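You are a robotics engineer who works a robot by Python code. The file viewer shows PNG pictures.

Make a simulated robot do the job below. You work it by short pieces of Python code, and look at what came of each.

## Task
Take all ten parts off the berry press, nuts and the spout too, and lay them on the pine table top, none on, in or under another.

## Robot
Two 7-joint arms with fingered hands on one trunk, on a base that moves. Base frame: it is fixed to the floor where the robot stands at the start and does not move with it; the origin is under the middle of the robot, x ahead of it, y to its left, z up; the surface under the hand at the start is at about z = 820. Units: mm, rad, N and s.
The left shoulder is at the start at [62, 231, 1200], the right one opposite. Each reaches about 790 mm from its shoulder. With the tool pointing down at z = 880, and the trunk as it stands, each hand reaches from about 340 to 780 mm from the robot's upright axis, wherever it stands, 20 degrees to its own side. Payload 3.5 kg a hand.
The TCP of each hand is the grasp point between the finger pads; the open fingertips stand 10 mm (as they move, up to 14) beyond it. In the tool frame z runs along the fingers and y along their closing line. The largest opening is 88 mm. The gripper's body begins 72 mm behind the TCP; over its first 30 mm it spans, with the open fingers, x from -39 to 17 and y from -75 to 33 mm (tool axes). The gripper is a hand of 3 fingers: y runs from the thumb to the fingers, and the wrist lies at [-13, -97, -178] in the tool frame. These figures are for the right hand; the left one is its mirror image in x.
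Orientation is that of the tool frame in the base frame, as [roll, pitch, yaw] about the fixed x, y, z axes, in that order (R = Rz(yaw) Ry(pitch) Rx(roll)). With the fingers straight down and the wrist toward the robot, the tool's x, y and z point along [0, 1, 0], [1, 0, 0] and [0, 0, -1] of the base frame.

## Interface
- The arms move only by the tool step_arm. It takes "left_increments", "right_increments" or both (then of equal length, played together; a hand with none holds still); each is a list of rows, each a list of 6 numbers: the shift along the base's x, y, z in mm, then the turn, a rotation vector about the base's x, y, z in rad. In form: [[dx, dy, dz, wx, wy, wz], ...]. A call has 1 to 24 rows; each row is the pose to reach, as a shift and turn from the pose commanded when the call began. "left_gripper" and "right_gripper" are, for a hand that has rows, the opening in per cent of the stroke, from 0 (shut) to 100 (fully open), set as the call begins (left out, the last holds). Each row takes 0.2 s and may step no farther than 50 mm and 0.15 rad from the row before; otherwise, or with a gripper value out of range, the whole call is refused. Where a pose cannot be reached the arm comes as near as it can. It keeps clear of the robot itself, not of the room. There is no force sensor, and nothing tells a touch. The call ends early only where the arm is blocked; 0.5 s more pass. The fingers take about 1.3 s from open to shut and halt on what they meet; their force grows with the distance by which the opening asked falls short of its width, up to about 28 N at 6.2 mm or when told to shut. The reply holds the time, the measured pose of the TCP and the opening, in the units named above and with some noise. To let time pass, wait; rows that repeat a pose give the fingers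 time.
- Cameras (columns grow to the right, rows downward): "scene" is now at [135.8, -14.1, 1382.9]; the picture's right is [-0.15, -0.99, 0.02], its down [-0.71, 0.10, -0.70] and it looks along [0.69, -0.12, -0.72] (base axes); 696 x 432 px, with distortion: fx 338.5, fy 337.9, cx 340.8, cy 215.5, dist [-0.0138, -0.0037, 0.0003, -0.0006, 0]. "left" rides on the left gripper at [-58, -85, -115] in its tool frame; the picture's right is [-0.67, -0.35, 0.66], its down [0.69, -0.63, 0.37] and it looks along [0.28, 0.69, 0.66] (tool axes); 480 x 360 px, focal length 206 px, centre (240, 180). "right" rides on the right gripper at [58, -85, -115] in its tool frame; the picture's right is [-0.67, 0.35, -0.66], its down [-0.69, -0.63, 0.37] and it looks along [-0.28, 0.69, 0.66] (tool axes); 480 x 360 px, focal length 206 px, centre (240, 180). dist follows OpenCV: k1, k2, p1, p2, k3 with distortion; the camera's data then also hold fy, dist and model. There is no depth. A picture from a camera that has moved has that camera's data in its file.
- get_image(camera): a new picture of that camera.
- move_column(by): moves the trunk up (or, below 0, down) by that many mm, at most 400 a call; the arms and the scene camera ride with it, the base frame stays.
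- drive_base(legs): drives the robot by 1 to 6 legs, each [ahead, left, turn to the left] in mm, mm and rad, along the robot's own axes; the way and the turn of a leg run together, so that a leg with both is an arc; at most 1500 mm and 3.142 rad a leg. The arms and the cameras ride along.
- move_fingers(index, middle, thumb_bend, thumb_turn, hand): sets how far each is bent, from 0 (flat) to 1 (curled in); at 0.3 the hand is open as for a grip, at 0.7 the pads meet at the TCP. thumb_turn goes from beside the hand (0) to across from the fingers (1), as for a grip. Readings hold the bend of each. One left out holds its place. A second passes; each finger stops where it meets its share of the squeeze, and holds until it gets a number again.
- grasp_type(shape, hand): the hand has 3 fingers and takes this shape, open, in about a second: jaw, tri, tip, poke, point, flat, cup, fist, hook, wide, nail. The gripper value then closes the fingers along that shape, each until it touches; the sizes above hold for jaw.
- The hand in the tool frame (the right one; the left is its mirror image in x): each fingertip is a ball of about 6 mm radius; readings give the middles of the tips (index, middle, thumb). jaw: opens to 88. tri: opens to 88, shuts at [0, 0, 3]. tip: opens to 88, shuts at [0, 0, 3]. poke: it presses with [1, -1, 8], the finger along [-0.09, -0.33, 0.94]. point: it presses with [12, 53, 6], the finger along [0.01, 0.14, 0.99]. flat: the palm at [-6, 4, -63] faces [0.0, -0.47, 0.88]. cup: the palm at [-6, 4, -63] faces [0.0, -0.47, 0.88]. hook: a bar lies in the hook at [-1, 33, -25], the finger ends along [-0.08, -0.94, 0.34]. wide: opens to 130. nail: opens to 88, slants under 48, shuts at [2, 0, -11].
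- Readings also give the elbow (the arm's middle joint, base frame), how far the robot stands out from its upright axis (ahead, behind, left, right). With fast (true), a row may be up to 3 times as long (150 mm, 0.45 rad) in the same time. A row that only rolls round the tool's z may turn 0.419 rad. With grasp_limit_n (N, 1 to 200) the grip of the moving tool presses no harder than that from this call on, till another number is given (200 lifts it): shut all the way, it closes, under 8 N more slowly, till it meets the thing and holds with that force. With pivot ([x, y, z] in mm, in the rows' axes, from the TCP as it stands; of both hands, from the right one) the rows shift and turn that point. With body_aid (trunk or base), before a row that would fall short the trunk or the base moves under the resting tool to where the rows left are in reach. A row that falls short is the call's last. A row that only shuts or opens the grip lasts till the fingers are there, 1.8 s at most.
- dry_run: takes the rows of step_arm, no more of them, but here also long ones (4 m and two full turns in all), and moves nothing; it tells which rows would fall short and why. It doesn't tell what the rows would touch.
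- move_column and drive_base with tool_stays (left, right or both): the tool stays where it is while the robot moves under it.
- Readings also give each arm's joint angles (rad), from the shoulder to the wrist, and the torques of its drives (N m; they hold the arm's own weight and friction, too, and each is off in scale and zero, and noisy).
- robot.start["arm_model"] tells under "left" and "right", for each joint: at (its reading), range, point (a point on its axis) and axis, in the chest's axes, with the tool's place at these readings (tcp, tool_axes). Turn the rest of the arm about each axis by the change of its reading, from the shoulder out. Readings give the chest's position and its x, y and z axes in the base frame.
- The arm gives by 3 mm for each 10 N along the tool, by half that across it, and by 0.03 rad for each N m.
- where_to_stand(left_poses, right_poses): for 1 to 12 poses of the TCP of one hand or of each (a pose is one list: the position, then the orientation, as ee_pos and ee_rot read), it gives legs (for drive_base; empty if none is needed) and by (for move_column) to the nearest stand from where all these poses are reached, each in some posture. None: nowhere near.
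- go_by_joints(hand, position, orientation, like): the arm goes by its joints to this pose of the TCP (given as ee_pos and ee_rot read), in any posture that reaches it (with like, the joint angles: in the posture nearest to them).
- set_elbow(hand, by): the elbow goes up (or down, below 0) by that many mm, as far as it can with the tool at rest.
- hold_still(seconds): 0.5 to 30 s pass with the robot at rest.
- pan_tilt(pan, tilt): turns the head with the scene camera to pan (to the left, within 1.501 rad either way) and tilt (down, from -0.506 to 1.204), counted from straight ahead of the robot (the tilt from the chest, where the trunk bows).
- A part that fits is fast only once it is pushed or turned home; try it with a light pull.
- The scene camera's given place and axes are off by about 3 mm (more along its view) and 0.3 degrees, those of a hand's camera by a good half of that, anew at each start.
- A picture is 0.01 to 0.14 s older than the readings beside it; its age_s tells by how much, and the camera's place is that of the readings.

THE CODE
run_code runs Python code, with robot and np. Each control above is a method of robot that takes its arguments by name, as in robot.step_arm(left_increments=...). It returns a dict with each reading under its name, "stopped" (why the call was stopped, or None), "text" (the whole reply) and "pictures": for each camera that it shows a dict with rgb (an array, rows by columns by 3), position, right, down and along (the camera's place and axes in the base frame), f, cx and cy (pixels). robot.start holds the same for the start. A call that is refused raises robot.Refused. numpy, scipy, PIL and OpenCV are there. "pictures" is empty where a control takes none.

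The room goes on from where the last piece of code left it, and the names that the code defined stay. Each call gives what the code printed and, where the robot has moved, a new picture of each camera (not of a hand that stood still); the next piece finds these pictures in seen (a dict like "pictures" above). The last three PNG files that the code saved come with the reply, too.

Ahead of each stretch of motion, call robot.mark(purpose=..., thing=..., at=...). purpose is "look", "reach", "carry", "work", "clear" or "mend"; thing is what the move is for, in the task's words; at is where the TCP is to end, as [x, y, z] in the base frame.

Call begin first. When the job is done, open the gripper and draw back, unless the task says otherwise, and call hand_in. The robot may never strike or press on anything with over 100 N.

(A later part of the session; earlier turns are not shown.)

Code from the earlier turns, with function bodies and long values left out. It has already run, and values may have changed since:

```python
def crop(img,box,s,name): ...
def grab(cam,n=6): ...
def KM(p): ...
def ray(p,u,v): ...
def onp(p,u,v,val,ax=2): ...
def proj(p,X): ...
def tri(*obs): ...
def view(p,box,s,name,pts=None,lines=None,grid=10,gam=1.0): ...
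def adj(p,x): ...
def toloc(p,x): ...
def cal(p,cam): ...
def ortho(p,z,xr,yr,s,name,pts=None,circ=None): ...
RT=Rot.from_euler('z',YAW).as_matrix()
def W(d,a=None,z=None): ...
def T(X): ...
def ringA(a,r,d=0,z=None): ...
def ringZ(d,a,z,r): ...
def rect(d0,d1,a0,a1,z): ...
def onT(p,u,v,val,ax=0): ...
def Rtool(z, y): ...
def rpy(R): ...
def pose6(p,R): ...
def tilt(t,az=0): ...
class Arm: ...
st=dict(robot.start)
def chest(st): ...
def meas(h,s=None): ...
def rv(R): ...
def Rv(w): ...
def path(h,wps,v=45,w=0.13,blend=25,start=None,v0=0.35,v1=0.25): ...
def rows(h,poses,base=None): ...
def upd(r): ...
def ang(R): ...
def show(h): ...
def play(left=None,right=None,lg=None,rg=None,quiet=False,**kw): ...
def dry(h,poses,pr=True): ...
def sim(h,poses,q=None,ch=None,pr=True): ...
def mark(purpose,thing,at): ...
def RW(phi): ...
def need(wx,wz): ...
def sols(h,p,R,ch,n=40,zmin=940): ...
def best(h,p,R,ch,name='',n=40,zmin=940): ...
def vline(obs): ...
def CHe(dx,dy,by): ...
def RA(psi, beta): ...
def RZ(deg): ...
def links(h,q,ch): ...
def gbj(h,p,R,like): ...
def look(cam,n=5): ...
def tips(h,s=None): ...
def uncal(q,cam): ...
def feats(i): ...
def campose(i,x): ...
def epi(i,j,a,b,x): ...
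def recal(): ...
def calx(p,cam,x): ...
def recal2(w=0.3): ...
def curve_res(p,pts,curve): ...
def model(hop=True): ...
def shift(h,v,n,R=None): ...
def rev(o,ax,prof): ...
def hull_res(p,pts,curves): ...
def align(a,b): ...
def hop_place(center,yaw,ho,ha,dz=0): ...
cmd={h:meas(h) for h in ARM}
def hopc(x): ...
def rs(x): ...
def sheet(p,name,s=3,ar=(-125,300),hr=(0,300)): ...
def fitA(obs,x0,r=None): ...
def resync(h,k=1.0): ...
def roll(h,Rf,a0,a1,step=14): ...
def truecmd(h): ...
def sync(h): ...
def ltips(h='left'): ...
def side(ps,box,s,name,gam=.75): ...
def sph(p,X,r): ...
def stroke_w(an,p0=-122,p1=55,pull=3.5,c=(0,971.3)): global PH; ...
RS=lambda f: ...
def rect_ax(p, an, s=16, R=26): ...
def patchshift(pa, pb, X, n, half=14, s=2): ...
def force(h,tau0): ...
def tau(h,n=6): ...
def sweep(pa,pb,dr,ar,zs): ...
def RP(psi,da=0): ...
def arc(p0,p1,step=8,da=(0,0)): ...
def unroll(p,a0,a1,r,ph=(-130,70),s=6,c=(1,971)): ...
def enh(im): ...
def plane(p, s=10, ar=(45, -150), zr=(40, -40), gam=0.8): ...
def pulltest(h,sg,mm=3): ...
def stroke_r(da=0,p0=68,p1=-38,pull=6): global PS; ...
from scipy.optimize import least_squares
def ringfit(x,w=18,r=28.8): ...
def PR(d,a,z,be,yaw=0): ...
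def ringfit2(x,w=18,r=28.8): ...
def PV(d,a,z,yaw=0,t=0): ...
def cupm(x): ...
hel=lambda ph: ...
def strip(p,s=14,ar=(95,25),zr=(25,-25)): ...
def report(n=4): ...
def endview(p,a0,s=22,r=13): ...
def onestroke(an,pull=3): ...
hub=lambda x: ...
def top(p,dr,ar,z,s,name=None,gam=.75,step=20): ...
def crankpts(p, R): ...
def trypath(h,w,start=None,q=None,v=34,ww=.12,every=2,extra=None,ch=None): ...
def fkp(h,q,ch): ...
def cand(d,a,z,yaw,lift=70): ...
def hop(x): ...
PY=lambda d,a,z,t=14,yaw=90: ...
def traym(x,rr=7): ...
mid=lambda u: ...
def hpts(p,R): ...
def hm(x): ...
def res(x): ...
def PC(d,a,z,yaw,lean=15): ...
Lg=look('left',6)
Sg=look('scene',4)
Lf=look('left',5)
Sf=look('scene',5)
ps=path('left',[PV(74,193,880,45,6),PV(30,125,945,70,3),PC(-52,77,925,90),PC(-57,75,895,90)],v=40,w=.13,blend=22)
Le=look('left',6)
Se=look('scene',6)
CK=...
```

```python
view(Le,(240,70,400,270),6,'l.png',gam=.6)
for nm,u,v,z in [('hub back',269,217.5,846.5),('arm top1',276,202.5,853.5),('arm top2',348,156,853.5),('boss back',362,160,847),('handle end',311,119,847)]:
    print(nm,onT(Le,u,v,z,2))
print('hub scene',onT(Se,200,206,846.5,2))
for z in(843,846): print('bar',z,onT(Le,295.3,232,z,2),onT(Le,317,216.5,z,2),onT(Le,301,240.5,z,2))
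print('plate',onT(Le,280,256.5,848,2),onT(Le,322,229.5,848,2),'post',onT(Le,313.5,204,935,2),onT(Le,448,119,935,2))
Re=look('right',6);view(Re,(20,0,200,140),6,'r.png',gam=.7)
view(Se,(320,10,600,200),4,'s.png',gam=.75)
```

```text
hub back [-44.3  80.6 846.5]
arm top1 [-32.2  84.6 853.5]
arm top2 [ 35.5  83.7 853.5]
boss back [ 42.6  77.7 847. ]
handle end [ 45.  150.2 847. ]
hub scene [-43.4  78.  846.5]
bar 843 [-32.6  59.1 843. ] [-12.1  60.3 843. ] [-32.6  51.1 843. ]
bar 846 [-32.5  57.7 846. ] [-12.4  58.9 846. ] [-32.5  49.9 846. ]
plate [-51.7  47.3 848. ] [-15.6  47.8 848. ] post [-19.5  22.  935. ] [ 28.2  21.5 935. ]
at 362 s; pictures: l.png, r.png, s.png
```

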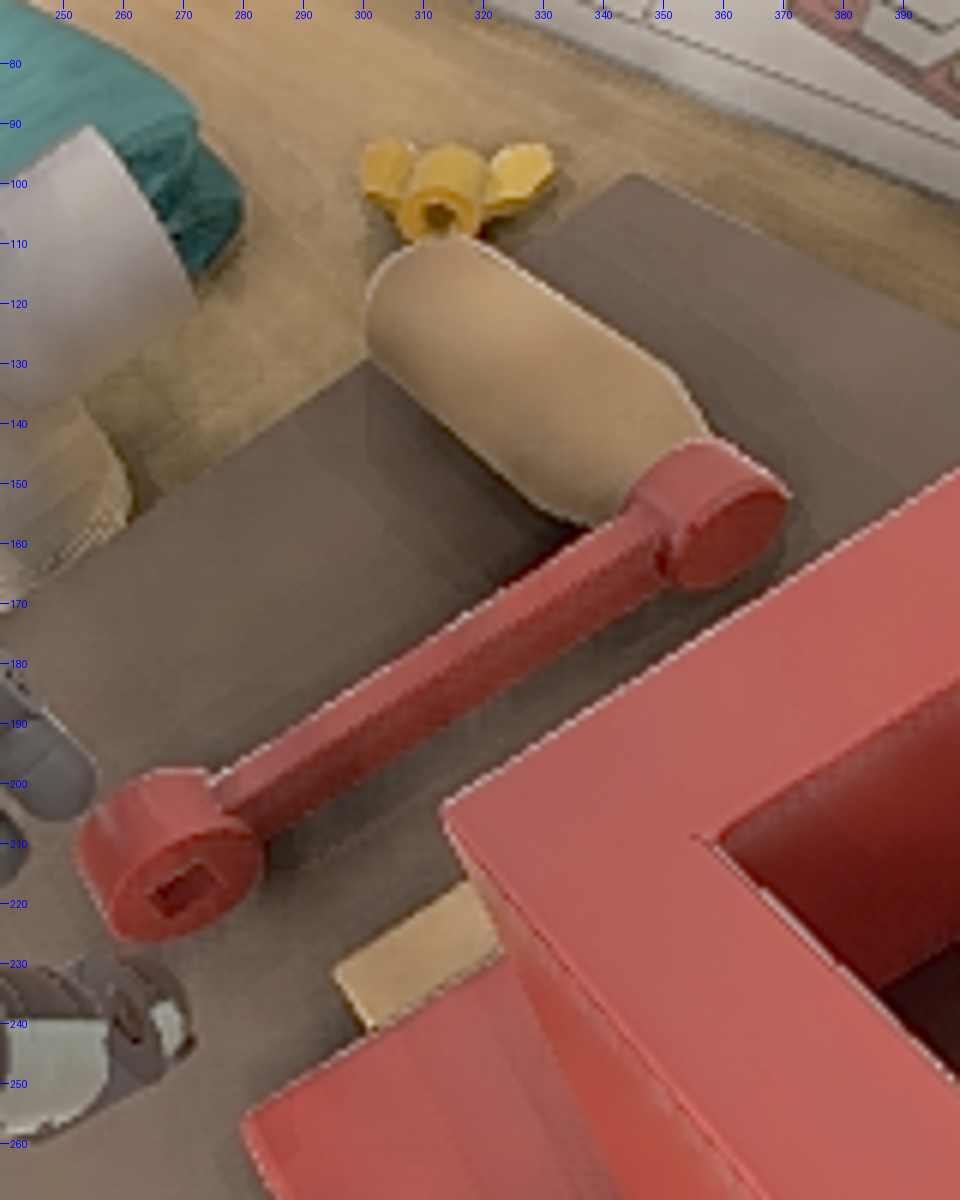

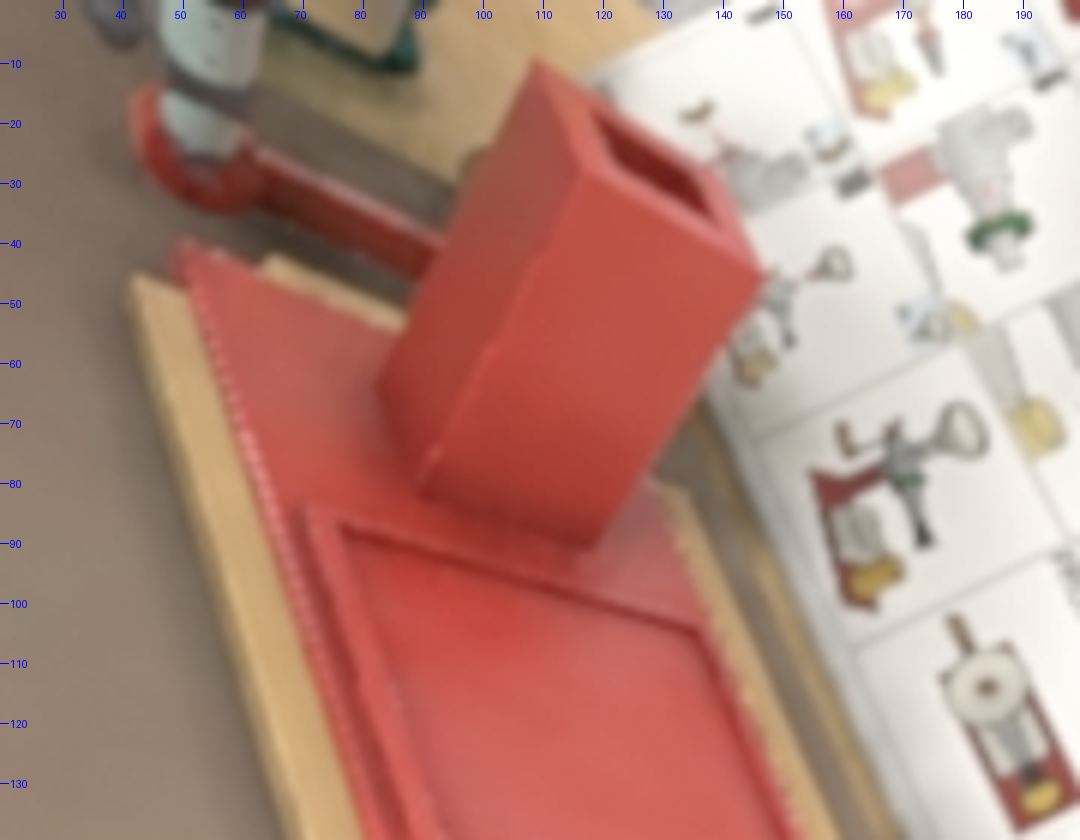

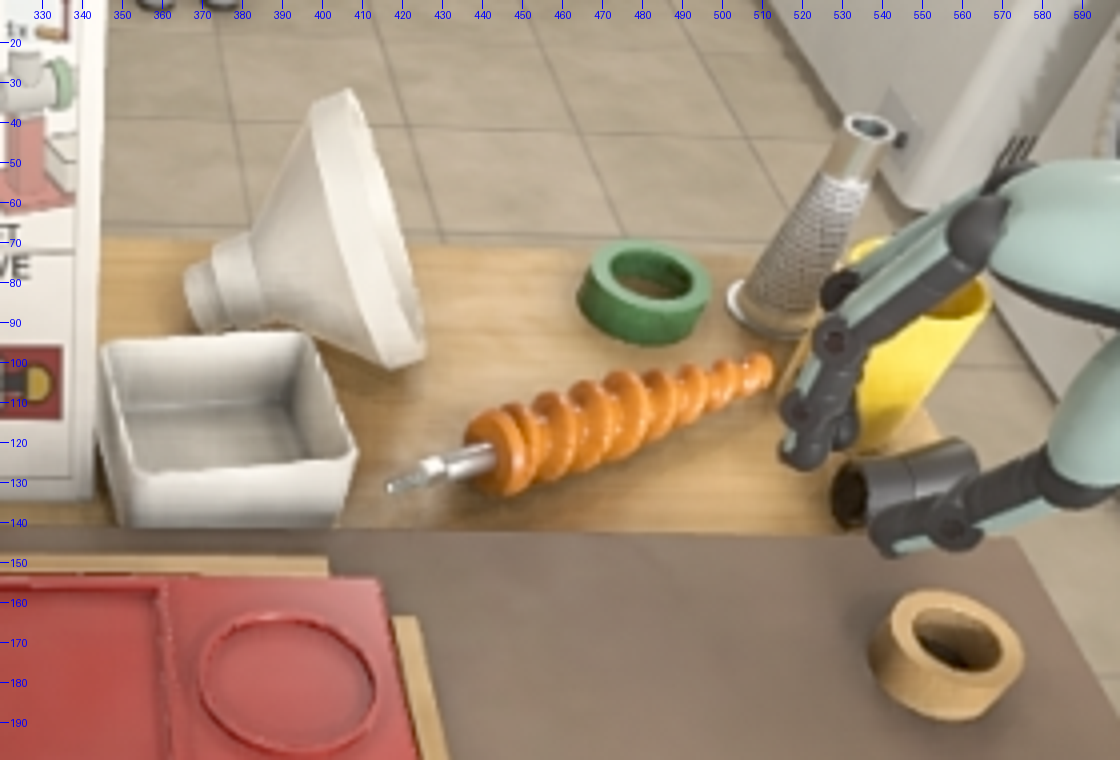

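```python
mark('mend','crank',W(-11,83,850.5))
ps=path('left',[PC(-35,80,880,89,24),PC(-12,83,868,88.5,30)],v=18,w=.09,blend=10);dry('left',ps)
play(left=ps,lg=18);ltips()
Le=look('left',6);Re=look('right',5)
CK=[W(np.array([[-33,a+.3,z],[35,a-1.5,z]])) for a in(80.2,86.2) for z in (840.5,853.5)]+[ringA(80.5,11.5,-44.3,846.5),ringA(78,8,42.6,847)]
view(Le,(170,130,360,320),5.5,'l.png',gam=.6,lines=CK,pts=np.array(tips('left')))
view(Re,(20,0,200,140),6,'r.png',gam=.7,lines=CK,pts=np.array(tips('left')))
```

```text
5 every row is in reach
left T [-11.6  81.2 866.8] err [ 0.4 -1.8 -1.2] rot err [0.2 0.1 0. ] grip 14.5 q [2.2, 0.77, -1.84, 2.04, -2.57, 2.12, -0.57] elbow [-169.8  236.2 1152.6] t 363.4
[[-4.4, 13.0, 2.2], [9.3, 13.7, 3.8], [0.1, -12.5, 3.3]] [array([ -6.4,  94.1, 867.1]), array([-17.4,  95.1, 858.9]), array([-10.4,  68.7, 863.9])]
at 363 s; pictures: scene, left, l.png, r.png
```

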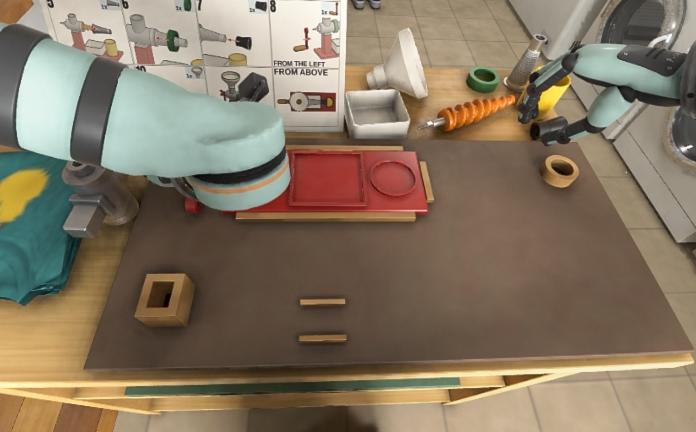

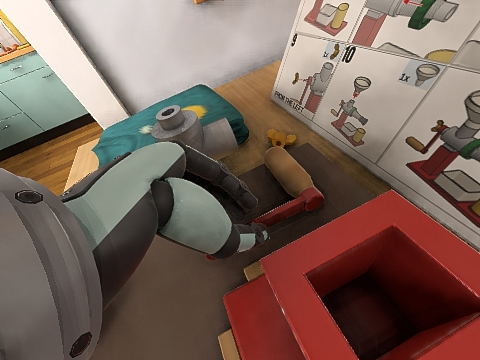

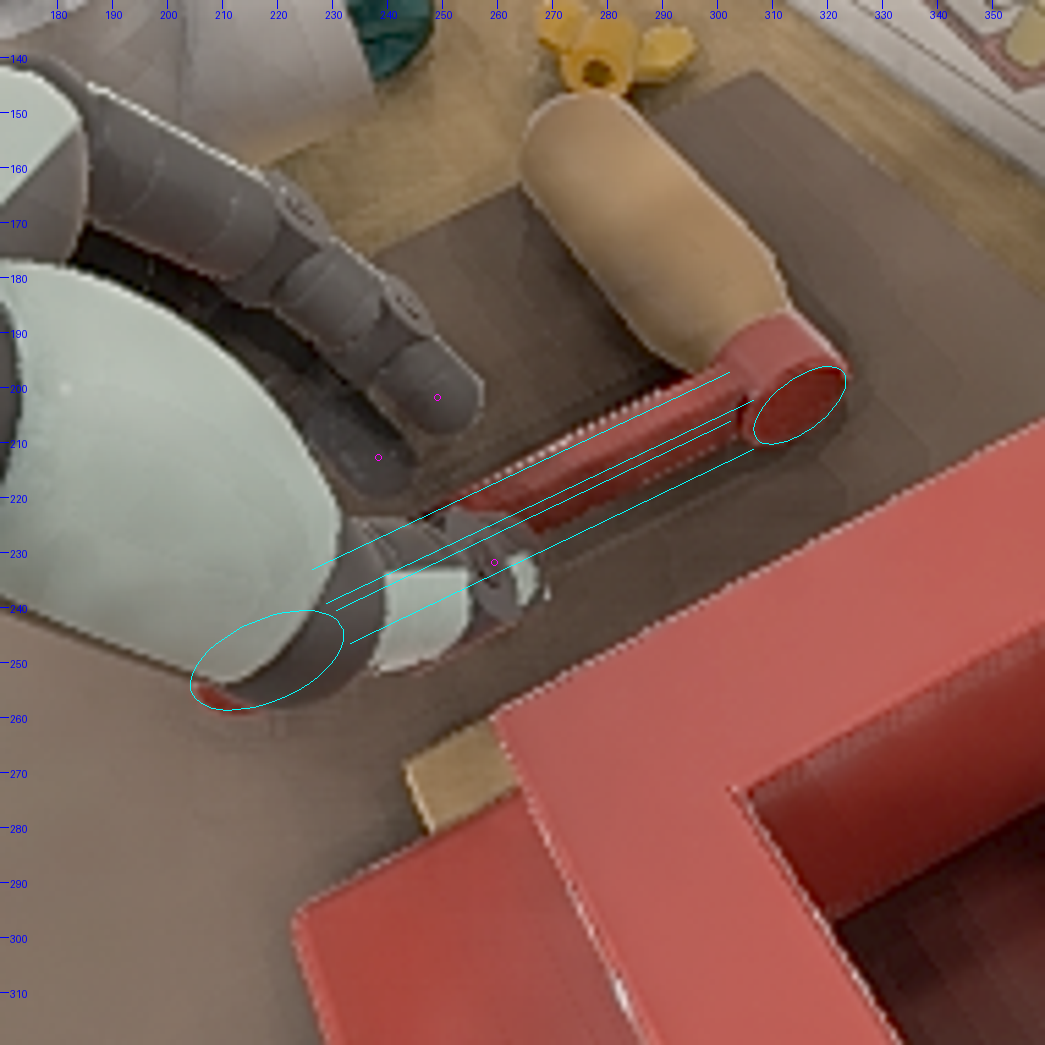

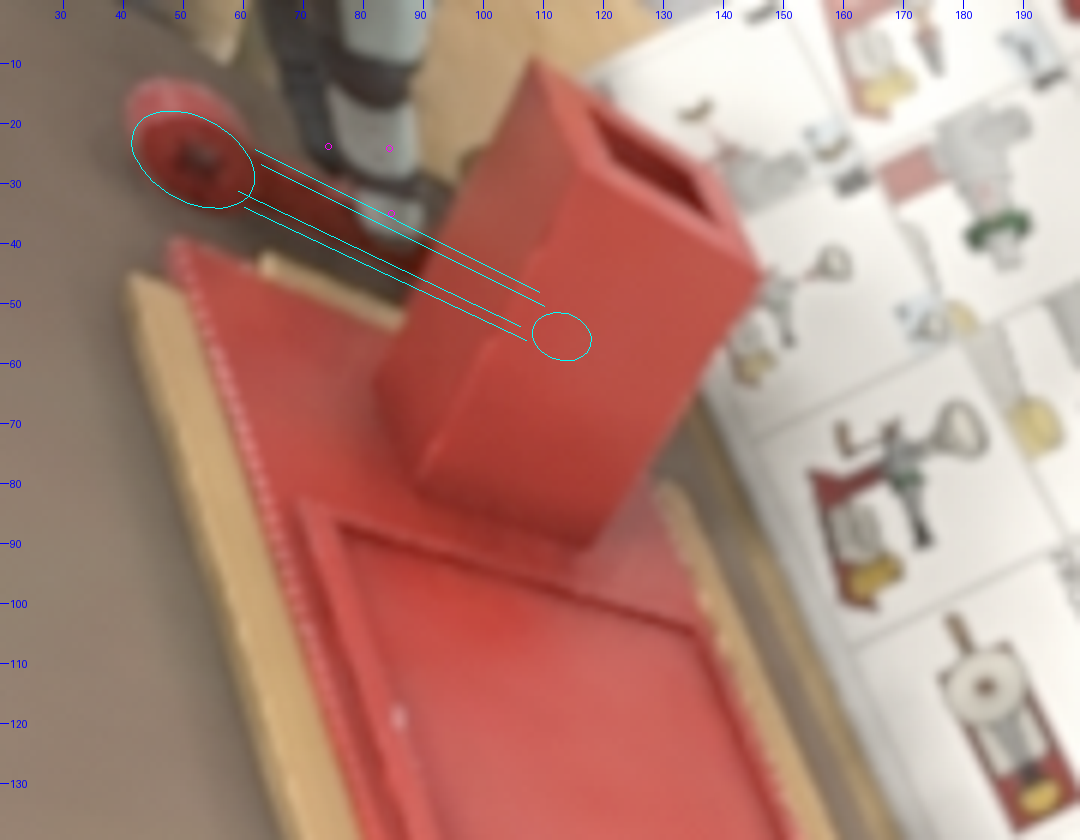

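```python
play(left=path('left',[PC(-14,85,849.8,88.5,26)],v=9,w=.06));ltips()
Lf=look('left',3)
view(Lf,(190,150,340,300),6,'l.png',gam=.6,lines=CK,pts=np.array(tips('left')))
```

```text
left T [-11.   83.3 848.8] err [ 3.  -1.7 -1. ] rot err [ 0.4 -0.1  0.1] grip 17.5 q [2.17, 0.75, -1.84, 2.0, -2.54, 2.1, -0.61] elbow [-164.5  234.3 1140.6] t 364.6
[[-4.4, 13.0, 2.2], [9.3, 13.4, 2.0], [0.2, -15.4, 2.8]] [array([ -5.8,  96.2, 848.9]), array([-18.2,  96.9, 843. ]), array([-10.4,  67.9, 846.1])]
at 365 s; pictures: scene, left, l.png
```

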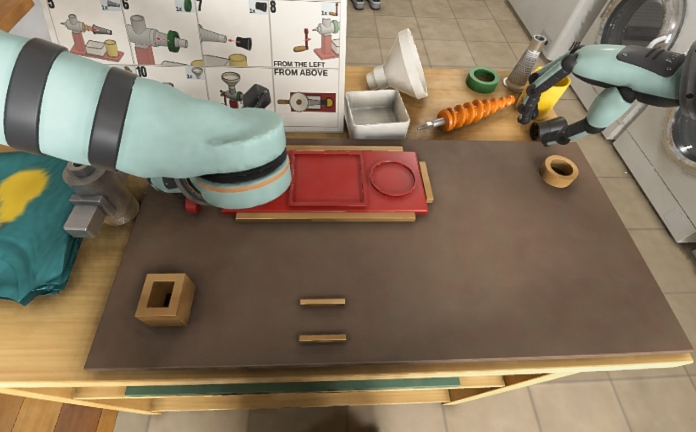

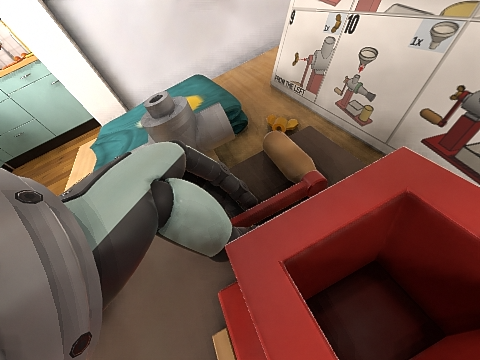

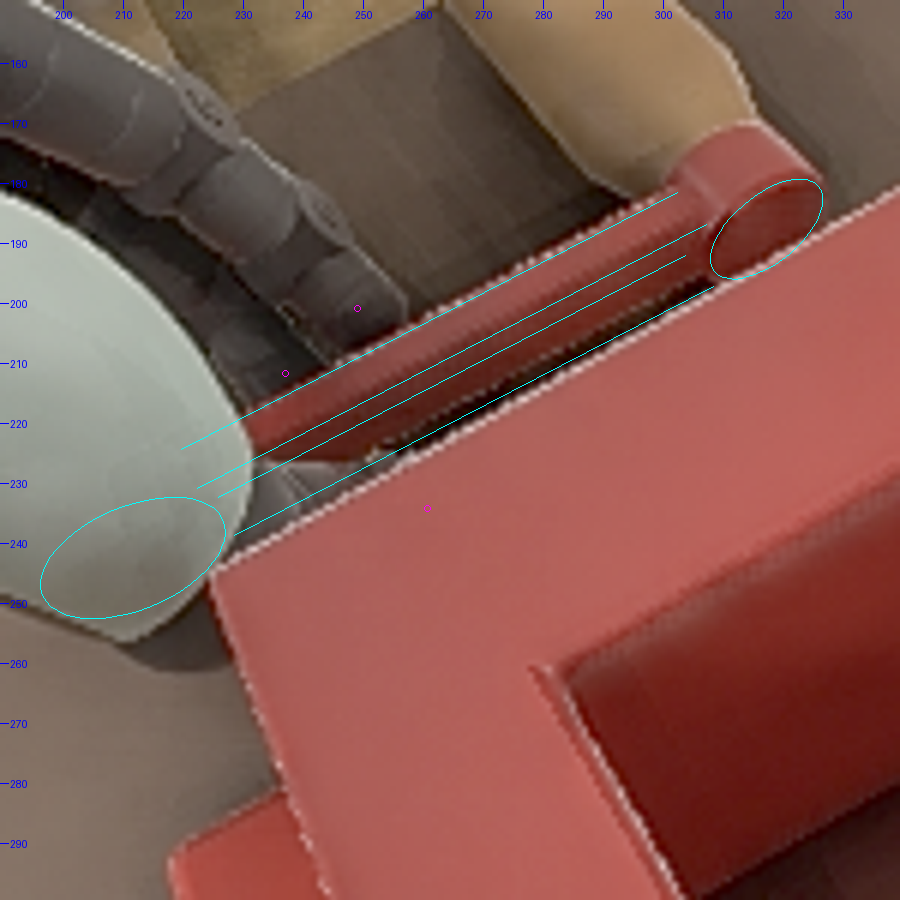

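```python
play(left=[cmd['left']],lg=0,grasp_limit_n=22);ltips()
Lg=look('left',4);ltips();G0=meas('left')
mark('carry','crank',W(-207,245,835))
play(left=path('left',[PC(-16,85,858,88.5,26),PC(-30,85,866,88.5,26)],v=8,blend=6));ltips()
Lh=look('left',6);Re=look('right',5);Se=look('scene',4);G1=meas('left')
CKg=CK+[ringA(140,12,44,847)]
mv=lambda G:[(c-G0[0])@G0[1]@G[1].T+G[0] for c in CKg]
side([Lg,Lh],(190,110,350,270),4.8,'l.png',gam=.6)
view(Lh,(170,110,360,300),5.5,'l2.png',gam=.6,lines=mv(G1))
view(Re,(20,0,200,140),6,'r.png',gam=.7,lines=mv(G1))
```

```text
left T [-10.9  83.1 848.7] err [ 3.1 -1.9 -1.1] rot err [ 0.4 -0.1 -0. ] grip 4.2 q [2.17, 0.75, -1.84, 2.0, -2.54, 2.1, -0.61] elbow [-165.2  235.2 1142.1] t 366.1
[[-3.1, 6.5, 1.4], [9.2, 5.6, 1.9], [-0.9, -5.9, 2.1]] [array([ -7.3,  89.5, 848.9]), array([-18.2,  88.9, 843. ]), array([ -9.3,  77.2, 847.2])]
[[-3.1, 6.5, 1.4], [9.2, 5.6, 1.9], [-0.9, -5.9, 2.1]] [array([ -7.3,  89.5, 848.9]), array([-18.2,  88.9, 843. ]), array([ -9.3,  77.2, 847.2])]
left T [-30.   83.8 865.1] err [-0.  -1.2 -0.9] rot err [ 0.4 -0.1  0.1] grip 4.2 q [2.21, 0.78, -1.83, 2.07, -2.51, 2.13, -0.59] elbow [-172.1  241.1 1154.4] t 367.5
[[-3.1, 7.3, 2.7], [9.4, 5.9, 3.2], [0.4, -5.0, 1.0]] [array([-25.9,  91. , 864.1]), array([-36.9,  89.9, 858.1]), array([-30.1,  78.8, 864. ])]
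at 368 s; pictures: scene, left, l.png, l2.png, r.png
```

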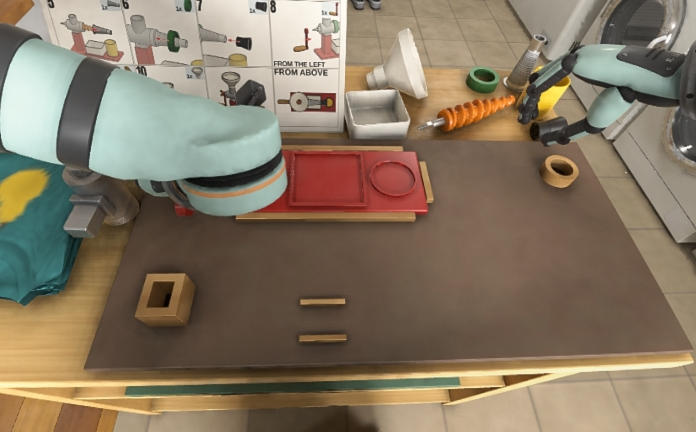

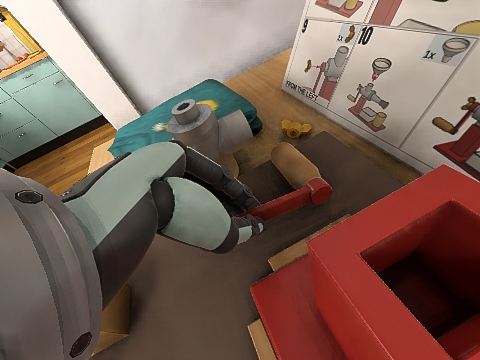

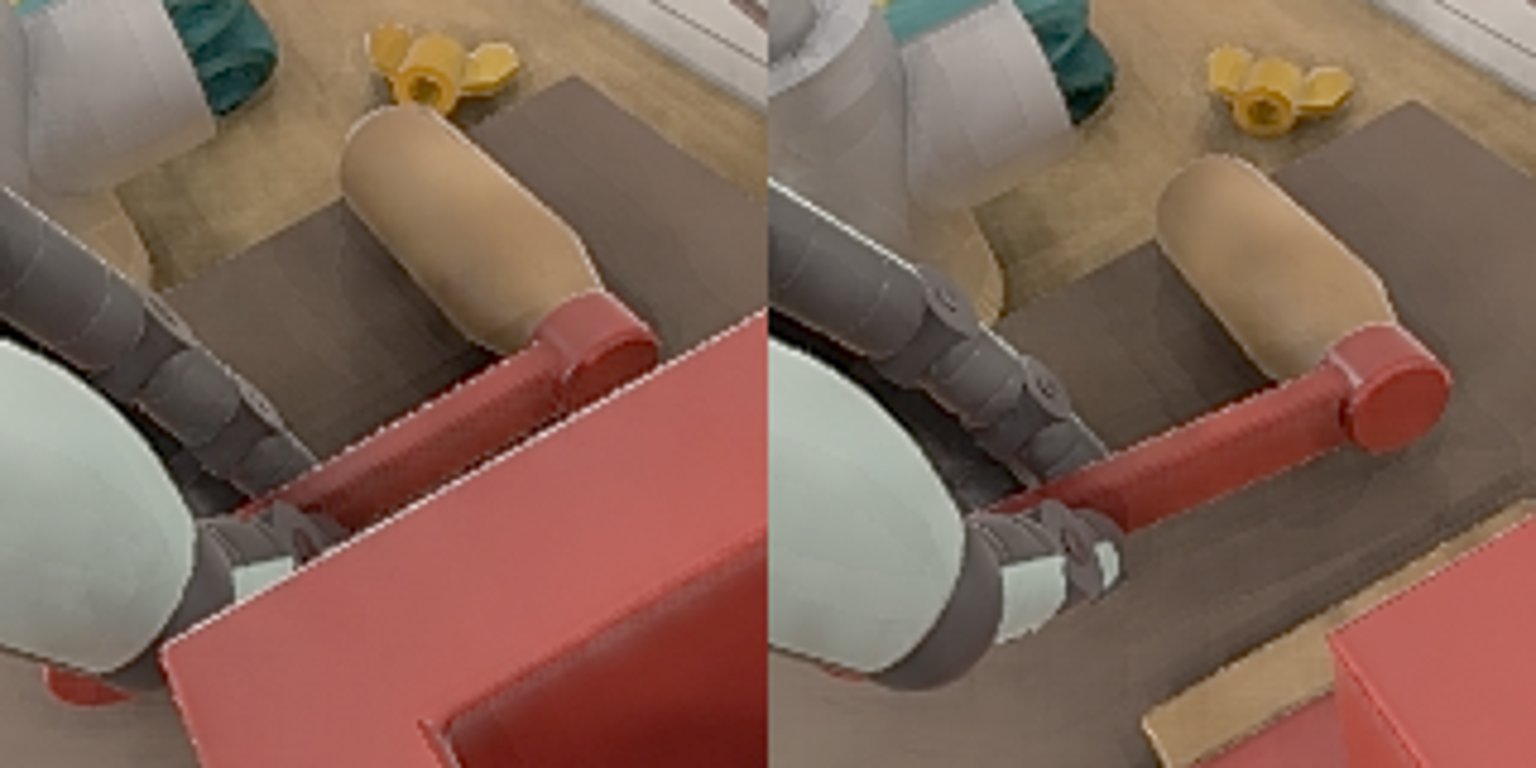

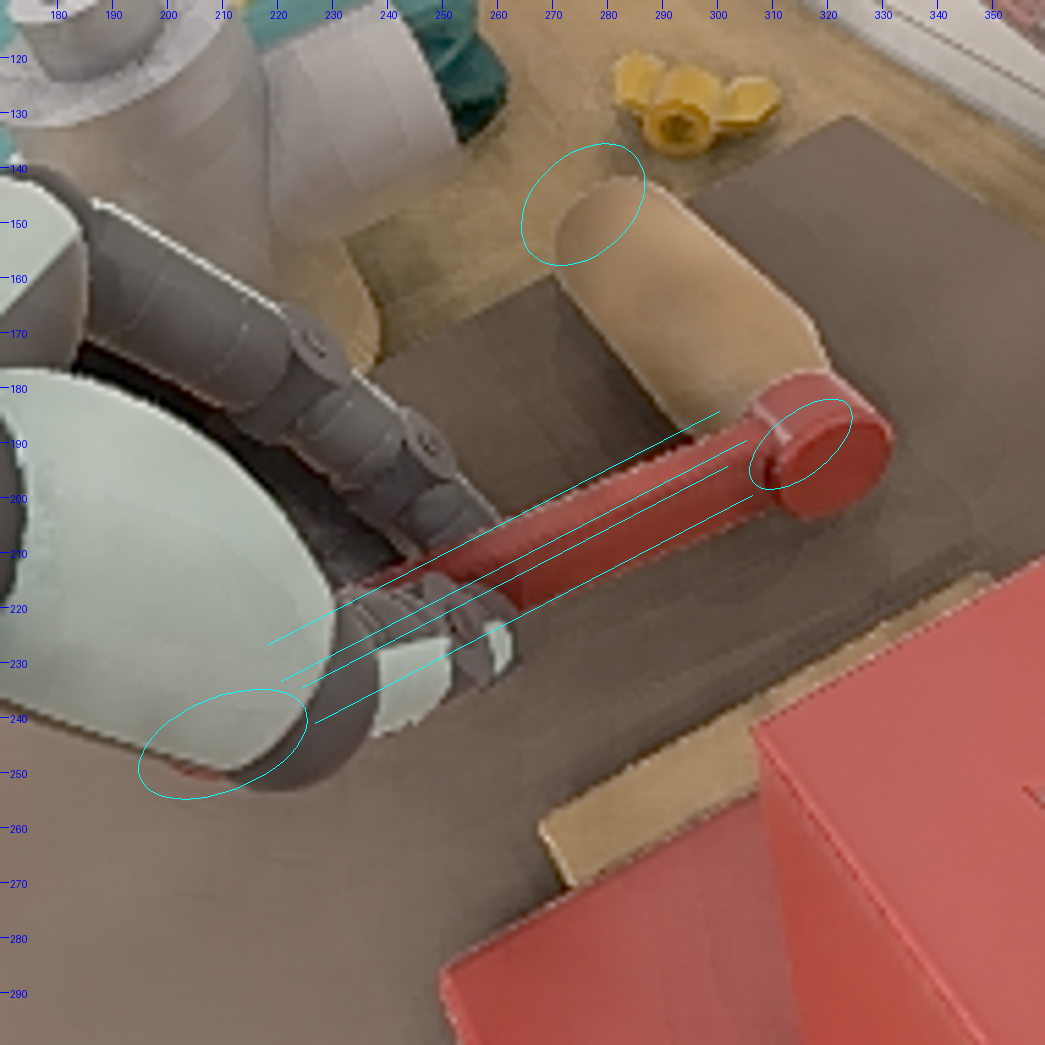

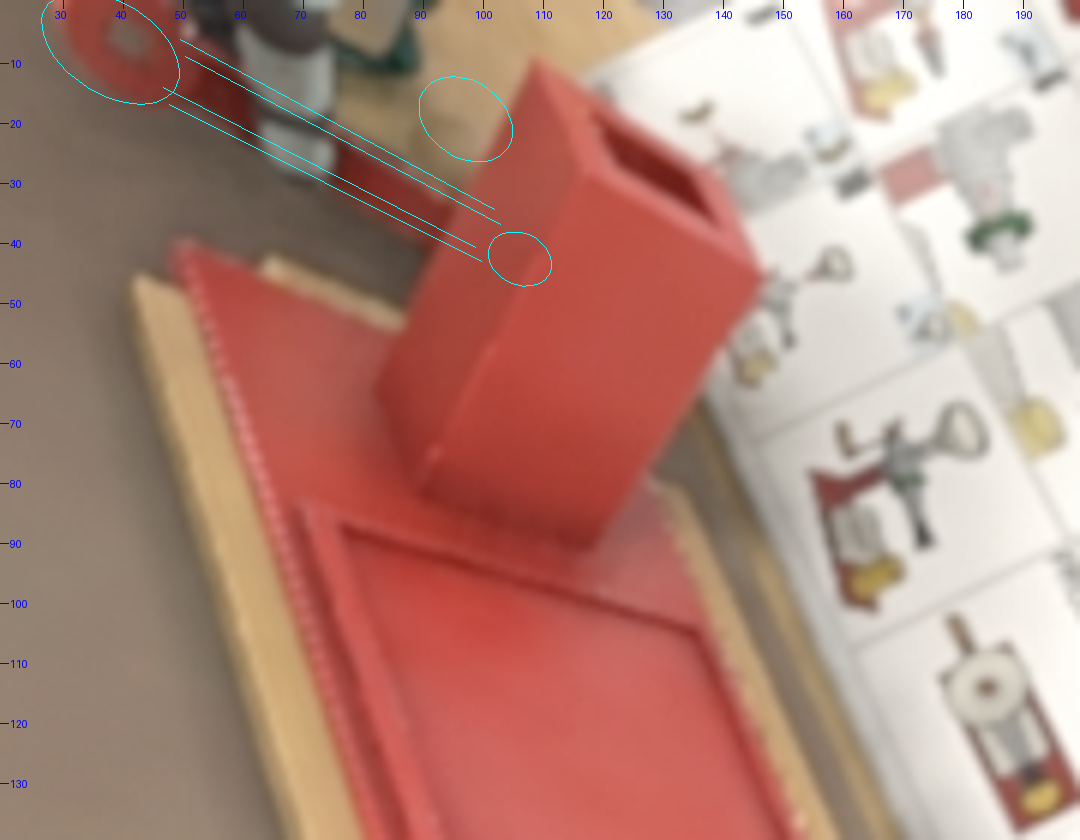

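```python
def crankm(x):
    # x: place of the arm's middle (table frame), then a turn; own axes: 0 along the arm to the handle, 1 along the handle
    Rm=RT@Rv(x[3:6]);o=W(*x[:3]);f=lambda v:o+Rm@np.array(v,float);ax=Rm[:,1]
    hub=rev(f([-43.5,0,0]),ax,[(-4,11.5),(8,11.5)]);boss=rev(f([43.5,0,0]),ax,[(-4.5,8),(4.5,8)]);han=rev(f([43.5,0,0]),ax,[(5,7),(18,12),(59,12),(68,7)])
    arm=[np.array([f([-33,y,z]),f([36,y,z])]) for y in(-3,3) for z in(-5.5,5.5)]
    return hub,boss,han,arm
def fit6(res,x0):
    f=least_squares(res,x0,x_scale=[1,1,1,.03,.03,.03],jac=lambda x:np.array([(res(x+e)-res(x-e))/(2*e.sum()) for e in np.diag([.3,.3,.3,.01,.01,.01])]).T,loss='soft_l1');print(f.x[:3].round(1),np.degrees(f.x[3:]).round(1),f.fun.round(1));return f.x
x0=np.array([-1,84,847,0,0,-.026]);m=crankm(x0)
view(Lg,(170,110,360,300),5,'l2.png',gam=.6,lines=sum(m,[]))
def res(x):
    hub,boss,han,arm=crankm(x)
    return np.r_[curve_res(Lh,[(331.5,189),(328,185),(320,186.5),(312,194),(311,201),(317,204),(327,198)],boss[0]),
      hull_res(Lh,[(270.3,153),(274,146),(282,141.8),(290,145),(303,156),(316,167),(273,164),(283,177),(292,187)],han),
      hull_res(Lh,[(270,201.7),(300,186.8),(270,218),(305,203)],arm),
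      curve_res(Re,[(32,6),(38,14),(46,16.5),(51,13)],hub[0]),hull_res(Re,[(76,23),(92,31),(76,32),(90,39.5)],arm)]
xc=fit6(res,np.array([-20,85,861,-.15,.08,-.03]));m=crankm(xc)
print('lowest',[round(T(np.concatenate(k))[:,2].min(),1) for k in m])
view(Lh,(170,110,360,300),5,'l.png',gam=.6,lines=sum(m,[]));view(Re,(20,0,140,90),7,'r.png',gam=.7,lines=sum(m,[]))
```

```text
[-17.3  82.6 863.3] [-6.2  4.7 -2.5] [ 1.7  0.8  0.2  0.3  0.7  1.9  1.3 -0.3  0.3 -1.2  0.2 -0.2 -0.7 -0.4
 -1.2 -0.8 -0.4 -2.   1.3  0.8  0.9  0.4  0.4  1.1  1.5 -0.2 -1.1 -0.5]
lowest [np.float64(854.4), np.float64(851.3), np.float64(841.3), np.float64(854.6)]
at 368 s; pictures: l2.png, l.png, r.png
```

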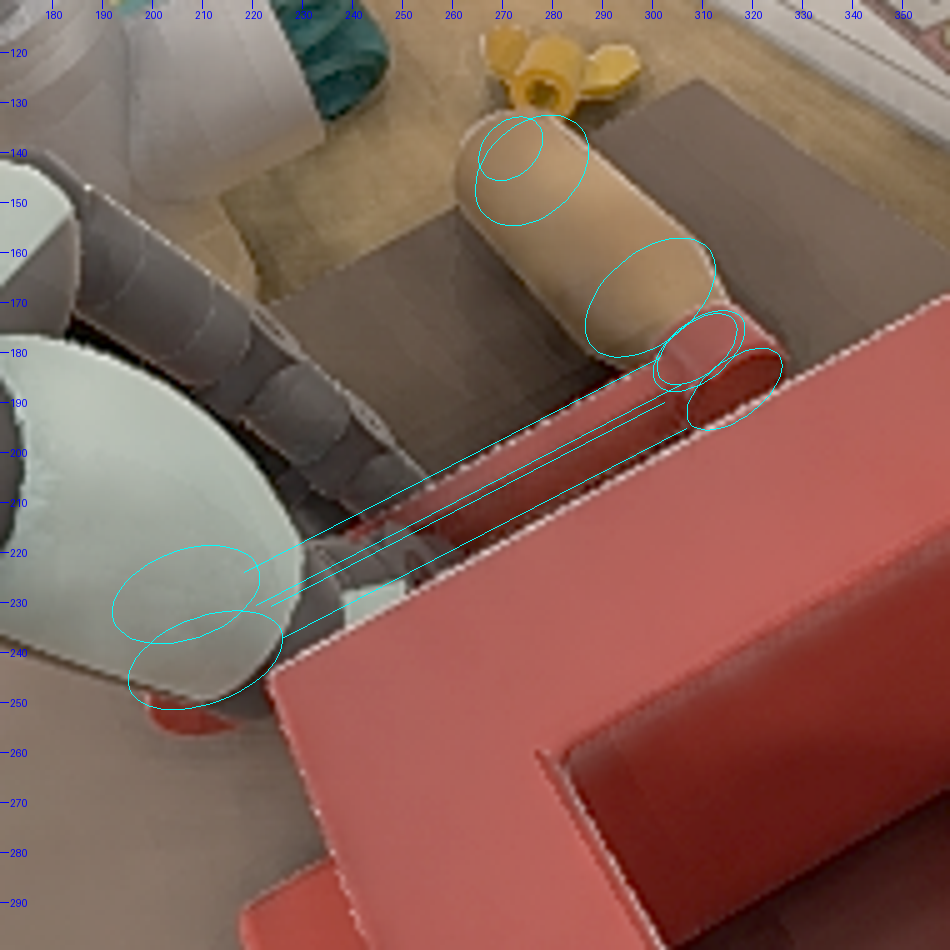

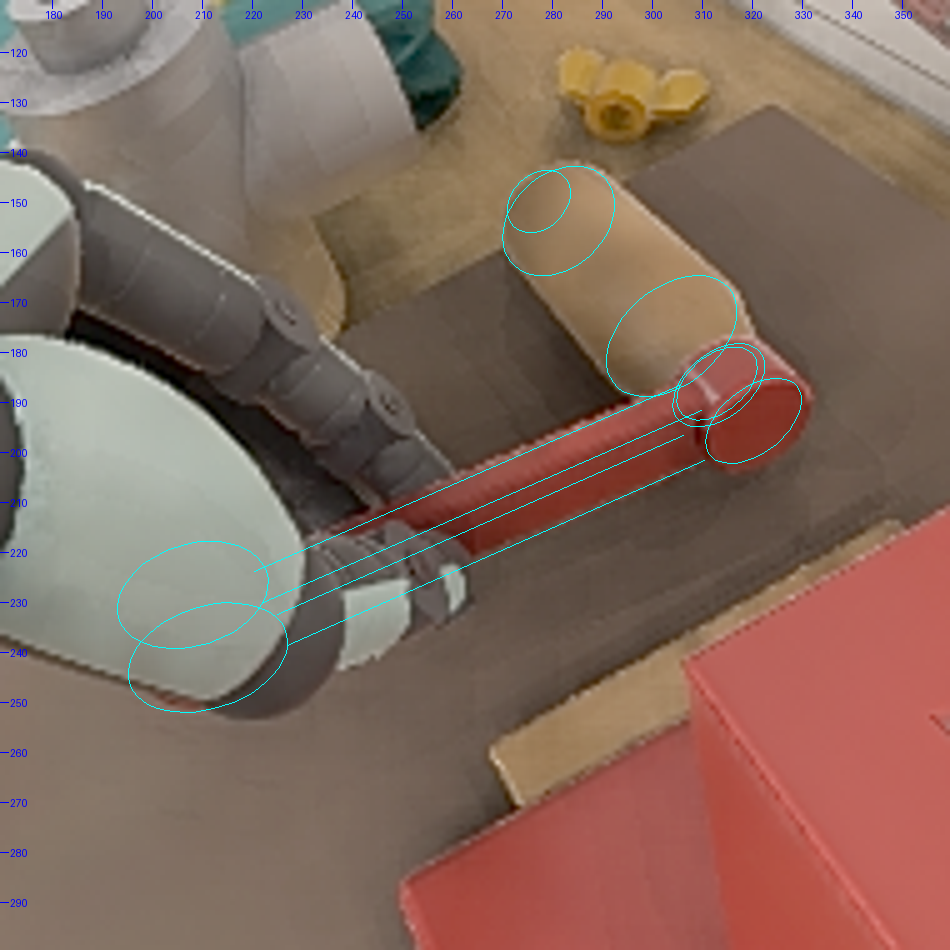

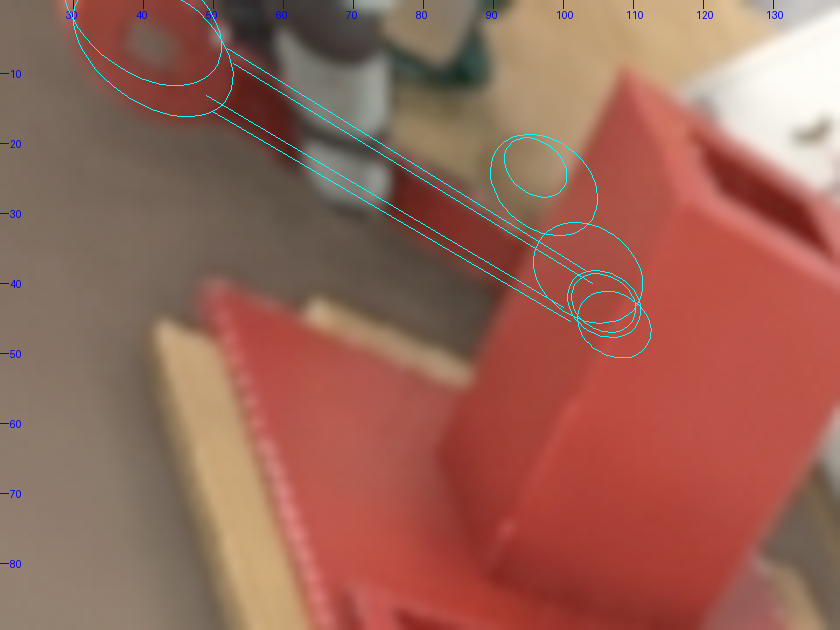

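```python
play(left=path('left',[PC(-45,84,914,88.5,24)],v=16),grasp_limit_n=26);ltips()
Li=look('left',6)
side([Lh,Li],(190,110,350,270),4.8,'l.png',gam=.6)
ch=chest(st);B=165
c2=(ch[0]+[-B,0,0],ch[1]);s1=(cmd['left'][0]+[-B,0,0],cmd['left'][1]);print(T(s1[0]))
def cpts(p,R): 
    p1,R1_=G1;P_=np.concatenate(sum(crankm(xc),[]));Q=T((P_-p1)@R1_@R.T+p);return [Q.min(0).round().tolist(),Q.max(0).round().tolist()]
_=trypath('left',[PC(-222,150,914,55,24),PC(-212,240,895,5,22),PC(-207,247,870,0,21),PC(-207,247,848,0,21)],start=s1,ch=c2,every=2,extra=cpts)
```

```text
left T [-45.2  83.6 913.6] err [-0.2 -0.4 -0.4] rot err [ 0.2 -0.1 -0.1] grip 2.4 q [2.33, 0.84, -1.79, 2.1, -2.4, 2.18, -0.7] elbow [-192.1  247.2 1190.2] t 368.9
[[-5.3, 6.8, 3.0], [10.2, 6.0, 2.0], [0.8, -6.5, 1.9]] [array([-38.9,  90.2, 913.1]), array([-53.5,  89.9, 907.6]), array([-45.3,  77.1, 911.5])]
[-209.    65.6  914. ]
[-210.   74.  914.] [2.35, 0.88, -1.83, 2.14, -2.38, 2.09, -0.7] 0.0 0.0 [-362.  237. 1195.] wr [-302.  -15. 1071.] cam [-211.  -11. 1043.] [[-253.0, 62.0, 888.0], [-137.0, 136.0, 929.0]]
[-215.  105.  914.] [2.38, 1.07, -1.9, 2.3, -2.46, 1.91, -0.78] 0.0 0.0 [-393.  284. 1199.] wr [-324.   36. 1071.] cam [-234.   22. 1043.] [[-256.0, 80.0, 888.0], [-133.0, 153.0, 929.0]]
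[-220.  138.  914.] [2.36, 1.31, -1.94, 2.41, -2.56, 1.72, -0.97] 0.0 0.0 [-439.  341. 1184.] wr [-341.   96. 1071.] cam [-257.   61. 1043.] [[-258.0, 100.0, 888.0], [-132.0, 170.0, 929.0]]
[-220.  165.  911.] [2.26, 1.54, -1.9, 2.44, -2.59, 1.49, -1.21] 0.0 0.0 [-488.  385. 1157.] wr [-348.  151. 1068.] cam [-274.   98. 1039.] [[-254.0, 116.0, 884.0], [-129.0, 199.0, 926.0]]
[-218.  188.  906.] [2.16, 1.71, -1.85, 2.4, -2.48, 1.19, -1.48] 0.0 0.0 [-531.  407. 1137.] wr [-344.  202. 1064.] cam [-284.  134. 1034.] [[-244.0, 132.0, 879.0], [-128.0, 228.0, 921.0]]
[-215.  212.  901.] [2.09, 1.82, -1.84, 2.3, -2.23, 0.9, -1.83] 0.0 0.0 [-561.  416. 1127.] wr [-335.  252. 1060.] cam [-292.  173. 1029.] [[-234.0, 150.0, 874.0], [-131.0, 254.0, 916.0]]
[-212.  235.  895.] [2.04, 1.85, -1.84, 2.16, -1.82, 0.7, -2.36] 0.0 0.0 [-572.  419. 1122.] wr [-319.  300. 1055.] cam [-295.  213. 1024.] [[-222.0, 170.0, 867.0], [-139.0, 278.0, 911.0]]
[-207.  247.  860.] [1.92, 1.8, -1.85, 2.05, -1.6, 0.57, -2.67] 0.0 0.0 [-558.  419. 1116.] wr [-304.  322. 1021.] cam [-292.  234.  988.] [[-214.0, 179.0, 831.0], [-141.0, 289.0, 876.0]]
[-207.  247.  848.] [1.88, 1.79, -1.84, 2.05, -1.62, 0.53, -2.64] 0.0 0.0 [-554.  419. 1114.] wr [-304.  323. 1009.] cam [-292.  234.  976.] [[-214.0, 179.0, 819.0], [-141.0, 289.0, 864.0]]
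at 369 s; pictures: scene, left, l.png
```

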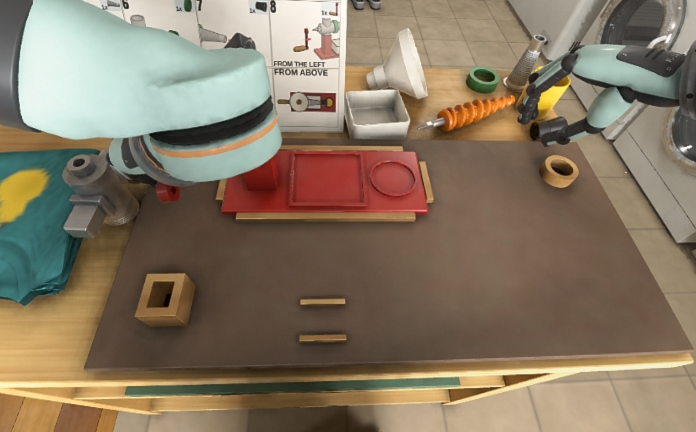

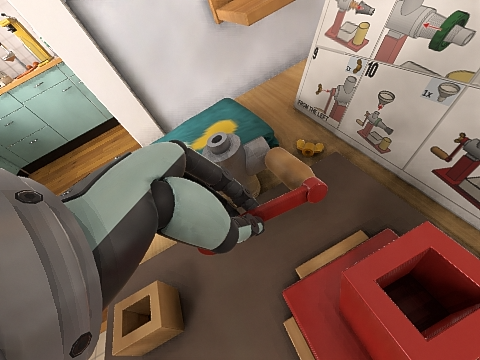

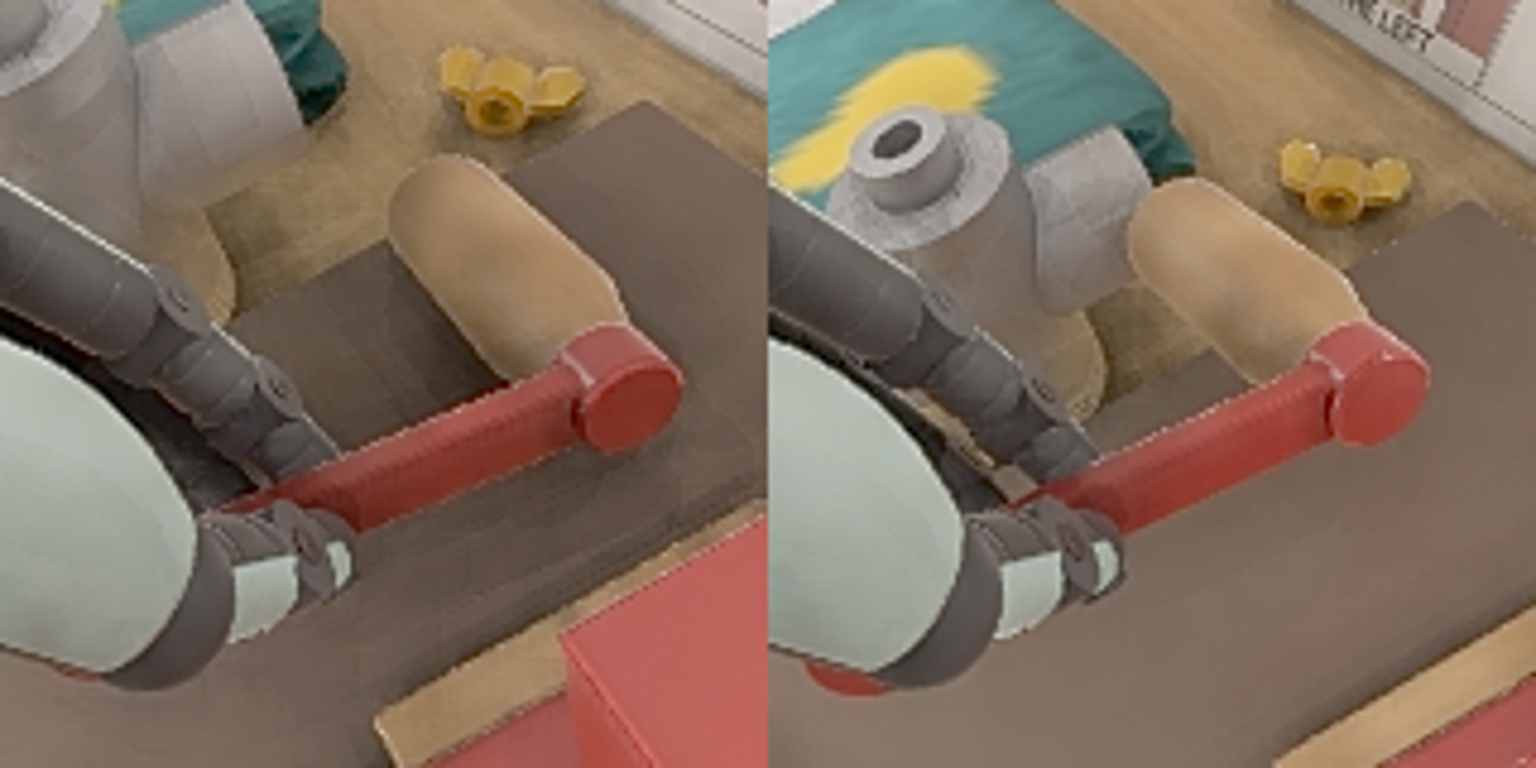

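```python
Re=look('right',5);Se=look('scene',5);G1=meas('left')
def res(x):
    hub,boss,han,arm=crankm(x)
    return np.r_[curve_res(Li,[(327,189),(323,184),(315,185),(307.5,192),(307,199),(313,202.8),(322,198)],boss[0]),
      hull_res(Li,[(265.2,158),(269,151),(278,147.3),(286,150),(298,159),(310,168.5),(268,168),(279,179),(289,188)],han),
      hull_res(Li,[(270,201),(298,186.5),(270,217.8),(303,201.7)],arm),hull_res(Li,[(198.5,250),(203,254),(210,255)],hub),
      (T(W(*x[:3]))-[-33,83.5,911.5])*[.7,.7,.7]]
xc=fit6(res,np.array([-33,83.5,911,-.25,.06,-.03]));m=crankm(xc)
print('lowest',[round(T(np.concatenate(k))[:,2].min(),1) for k in m])
view(Li,(170,110,360,300),5,'l.png',gam=.6,lines=sum(m,[]));view(Re,(20,0,160,90),7,'r.png',gam=.7,lines=sum(m,[]));view(Se,(110,140,220,230),8,'s.png',gam=.7,lines=sum(m,[]))
```

```text
[-33.4  84.3 911.3] [-10.    9.    1.2] [ 1.6  0.   0.   0.9  1.   1.6  1.2 -0.5  0.3 -0.2 -0.6 -0.2  0.2 -0.3
 -0.5  0.   0.5 -1.   0.5  0.9  2.6  0.1 -1.4 -0.3  0.6 -0.1]
lowest [np.float64(905.5), np.float64(895.8), np.float64(882.5), np.float64(899.8)]
at 369 s; pictures: l.png, r.png, s.png
```

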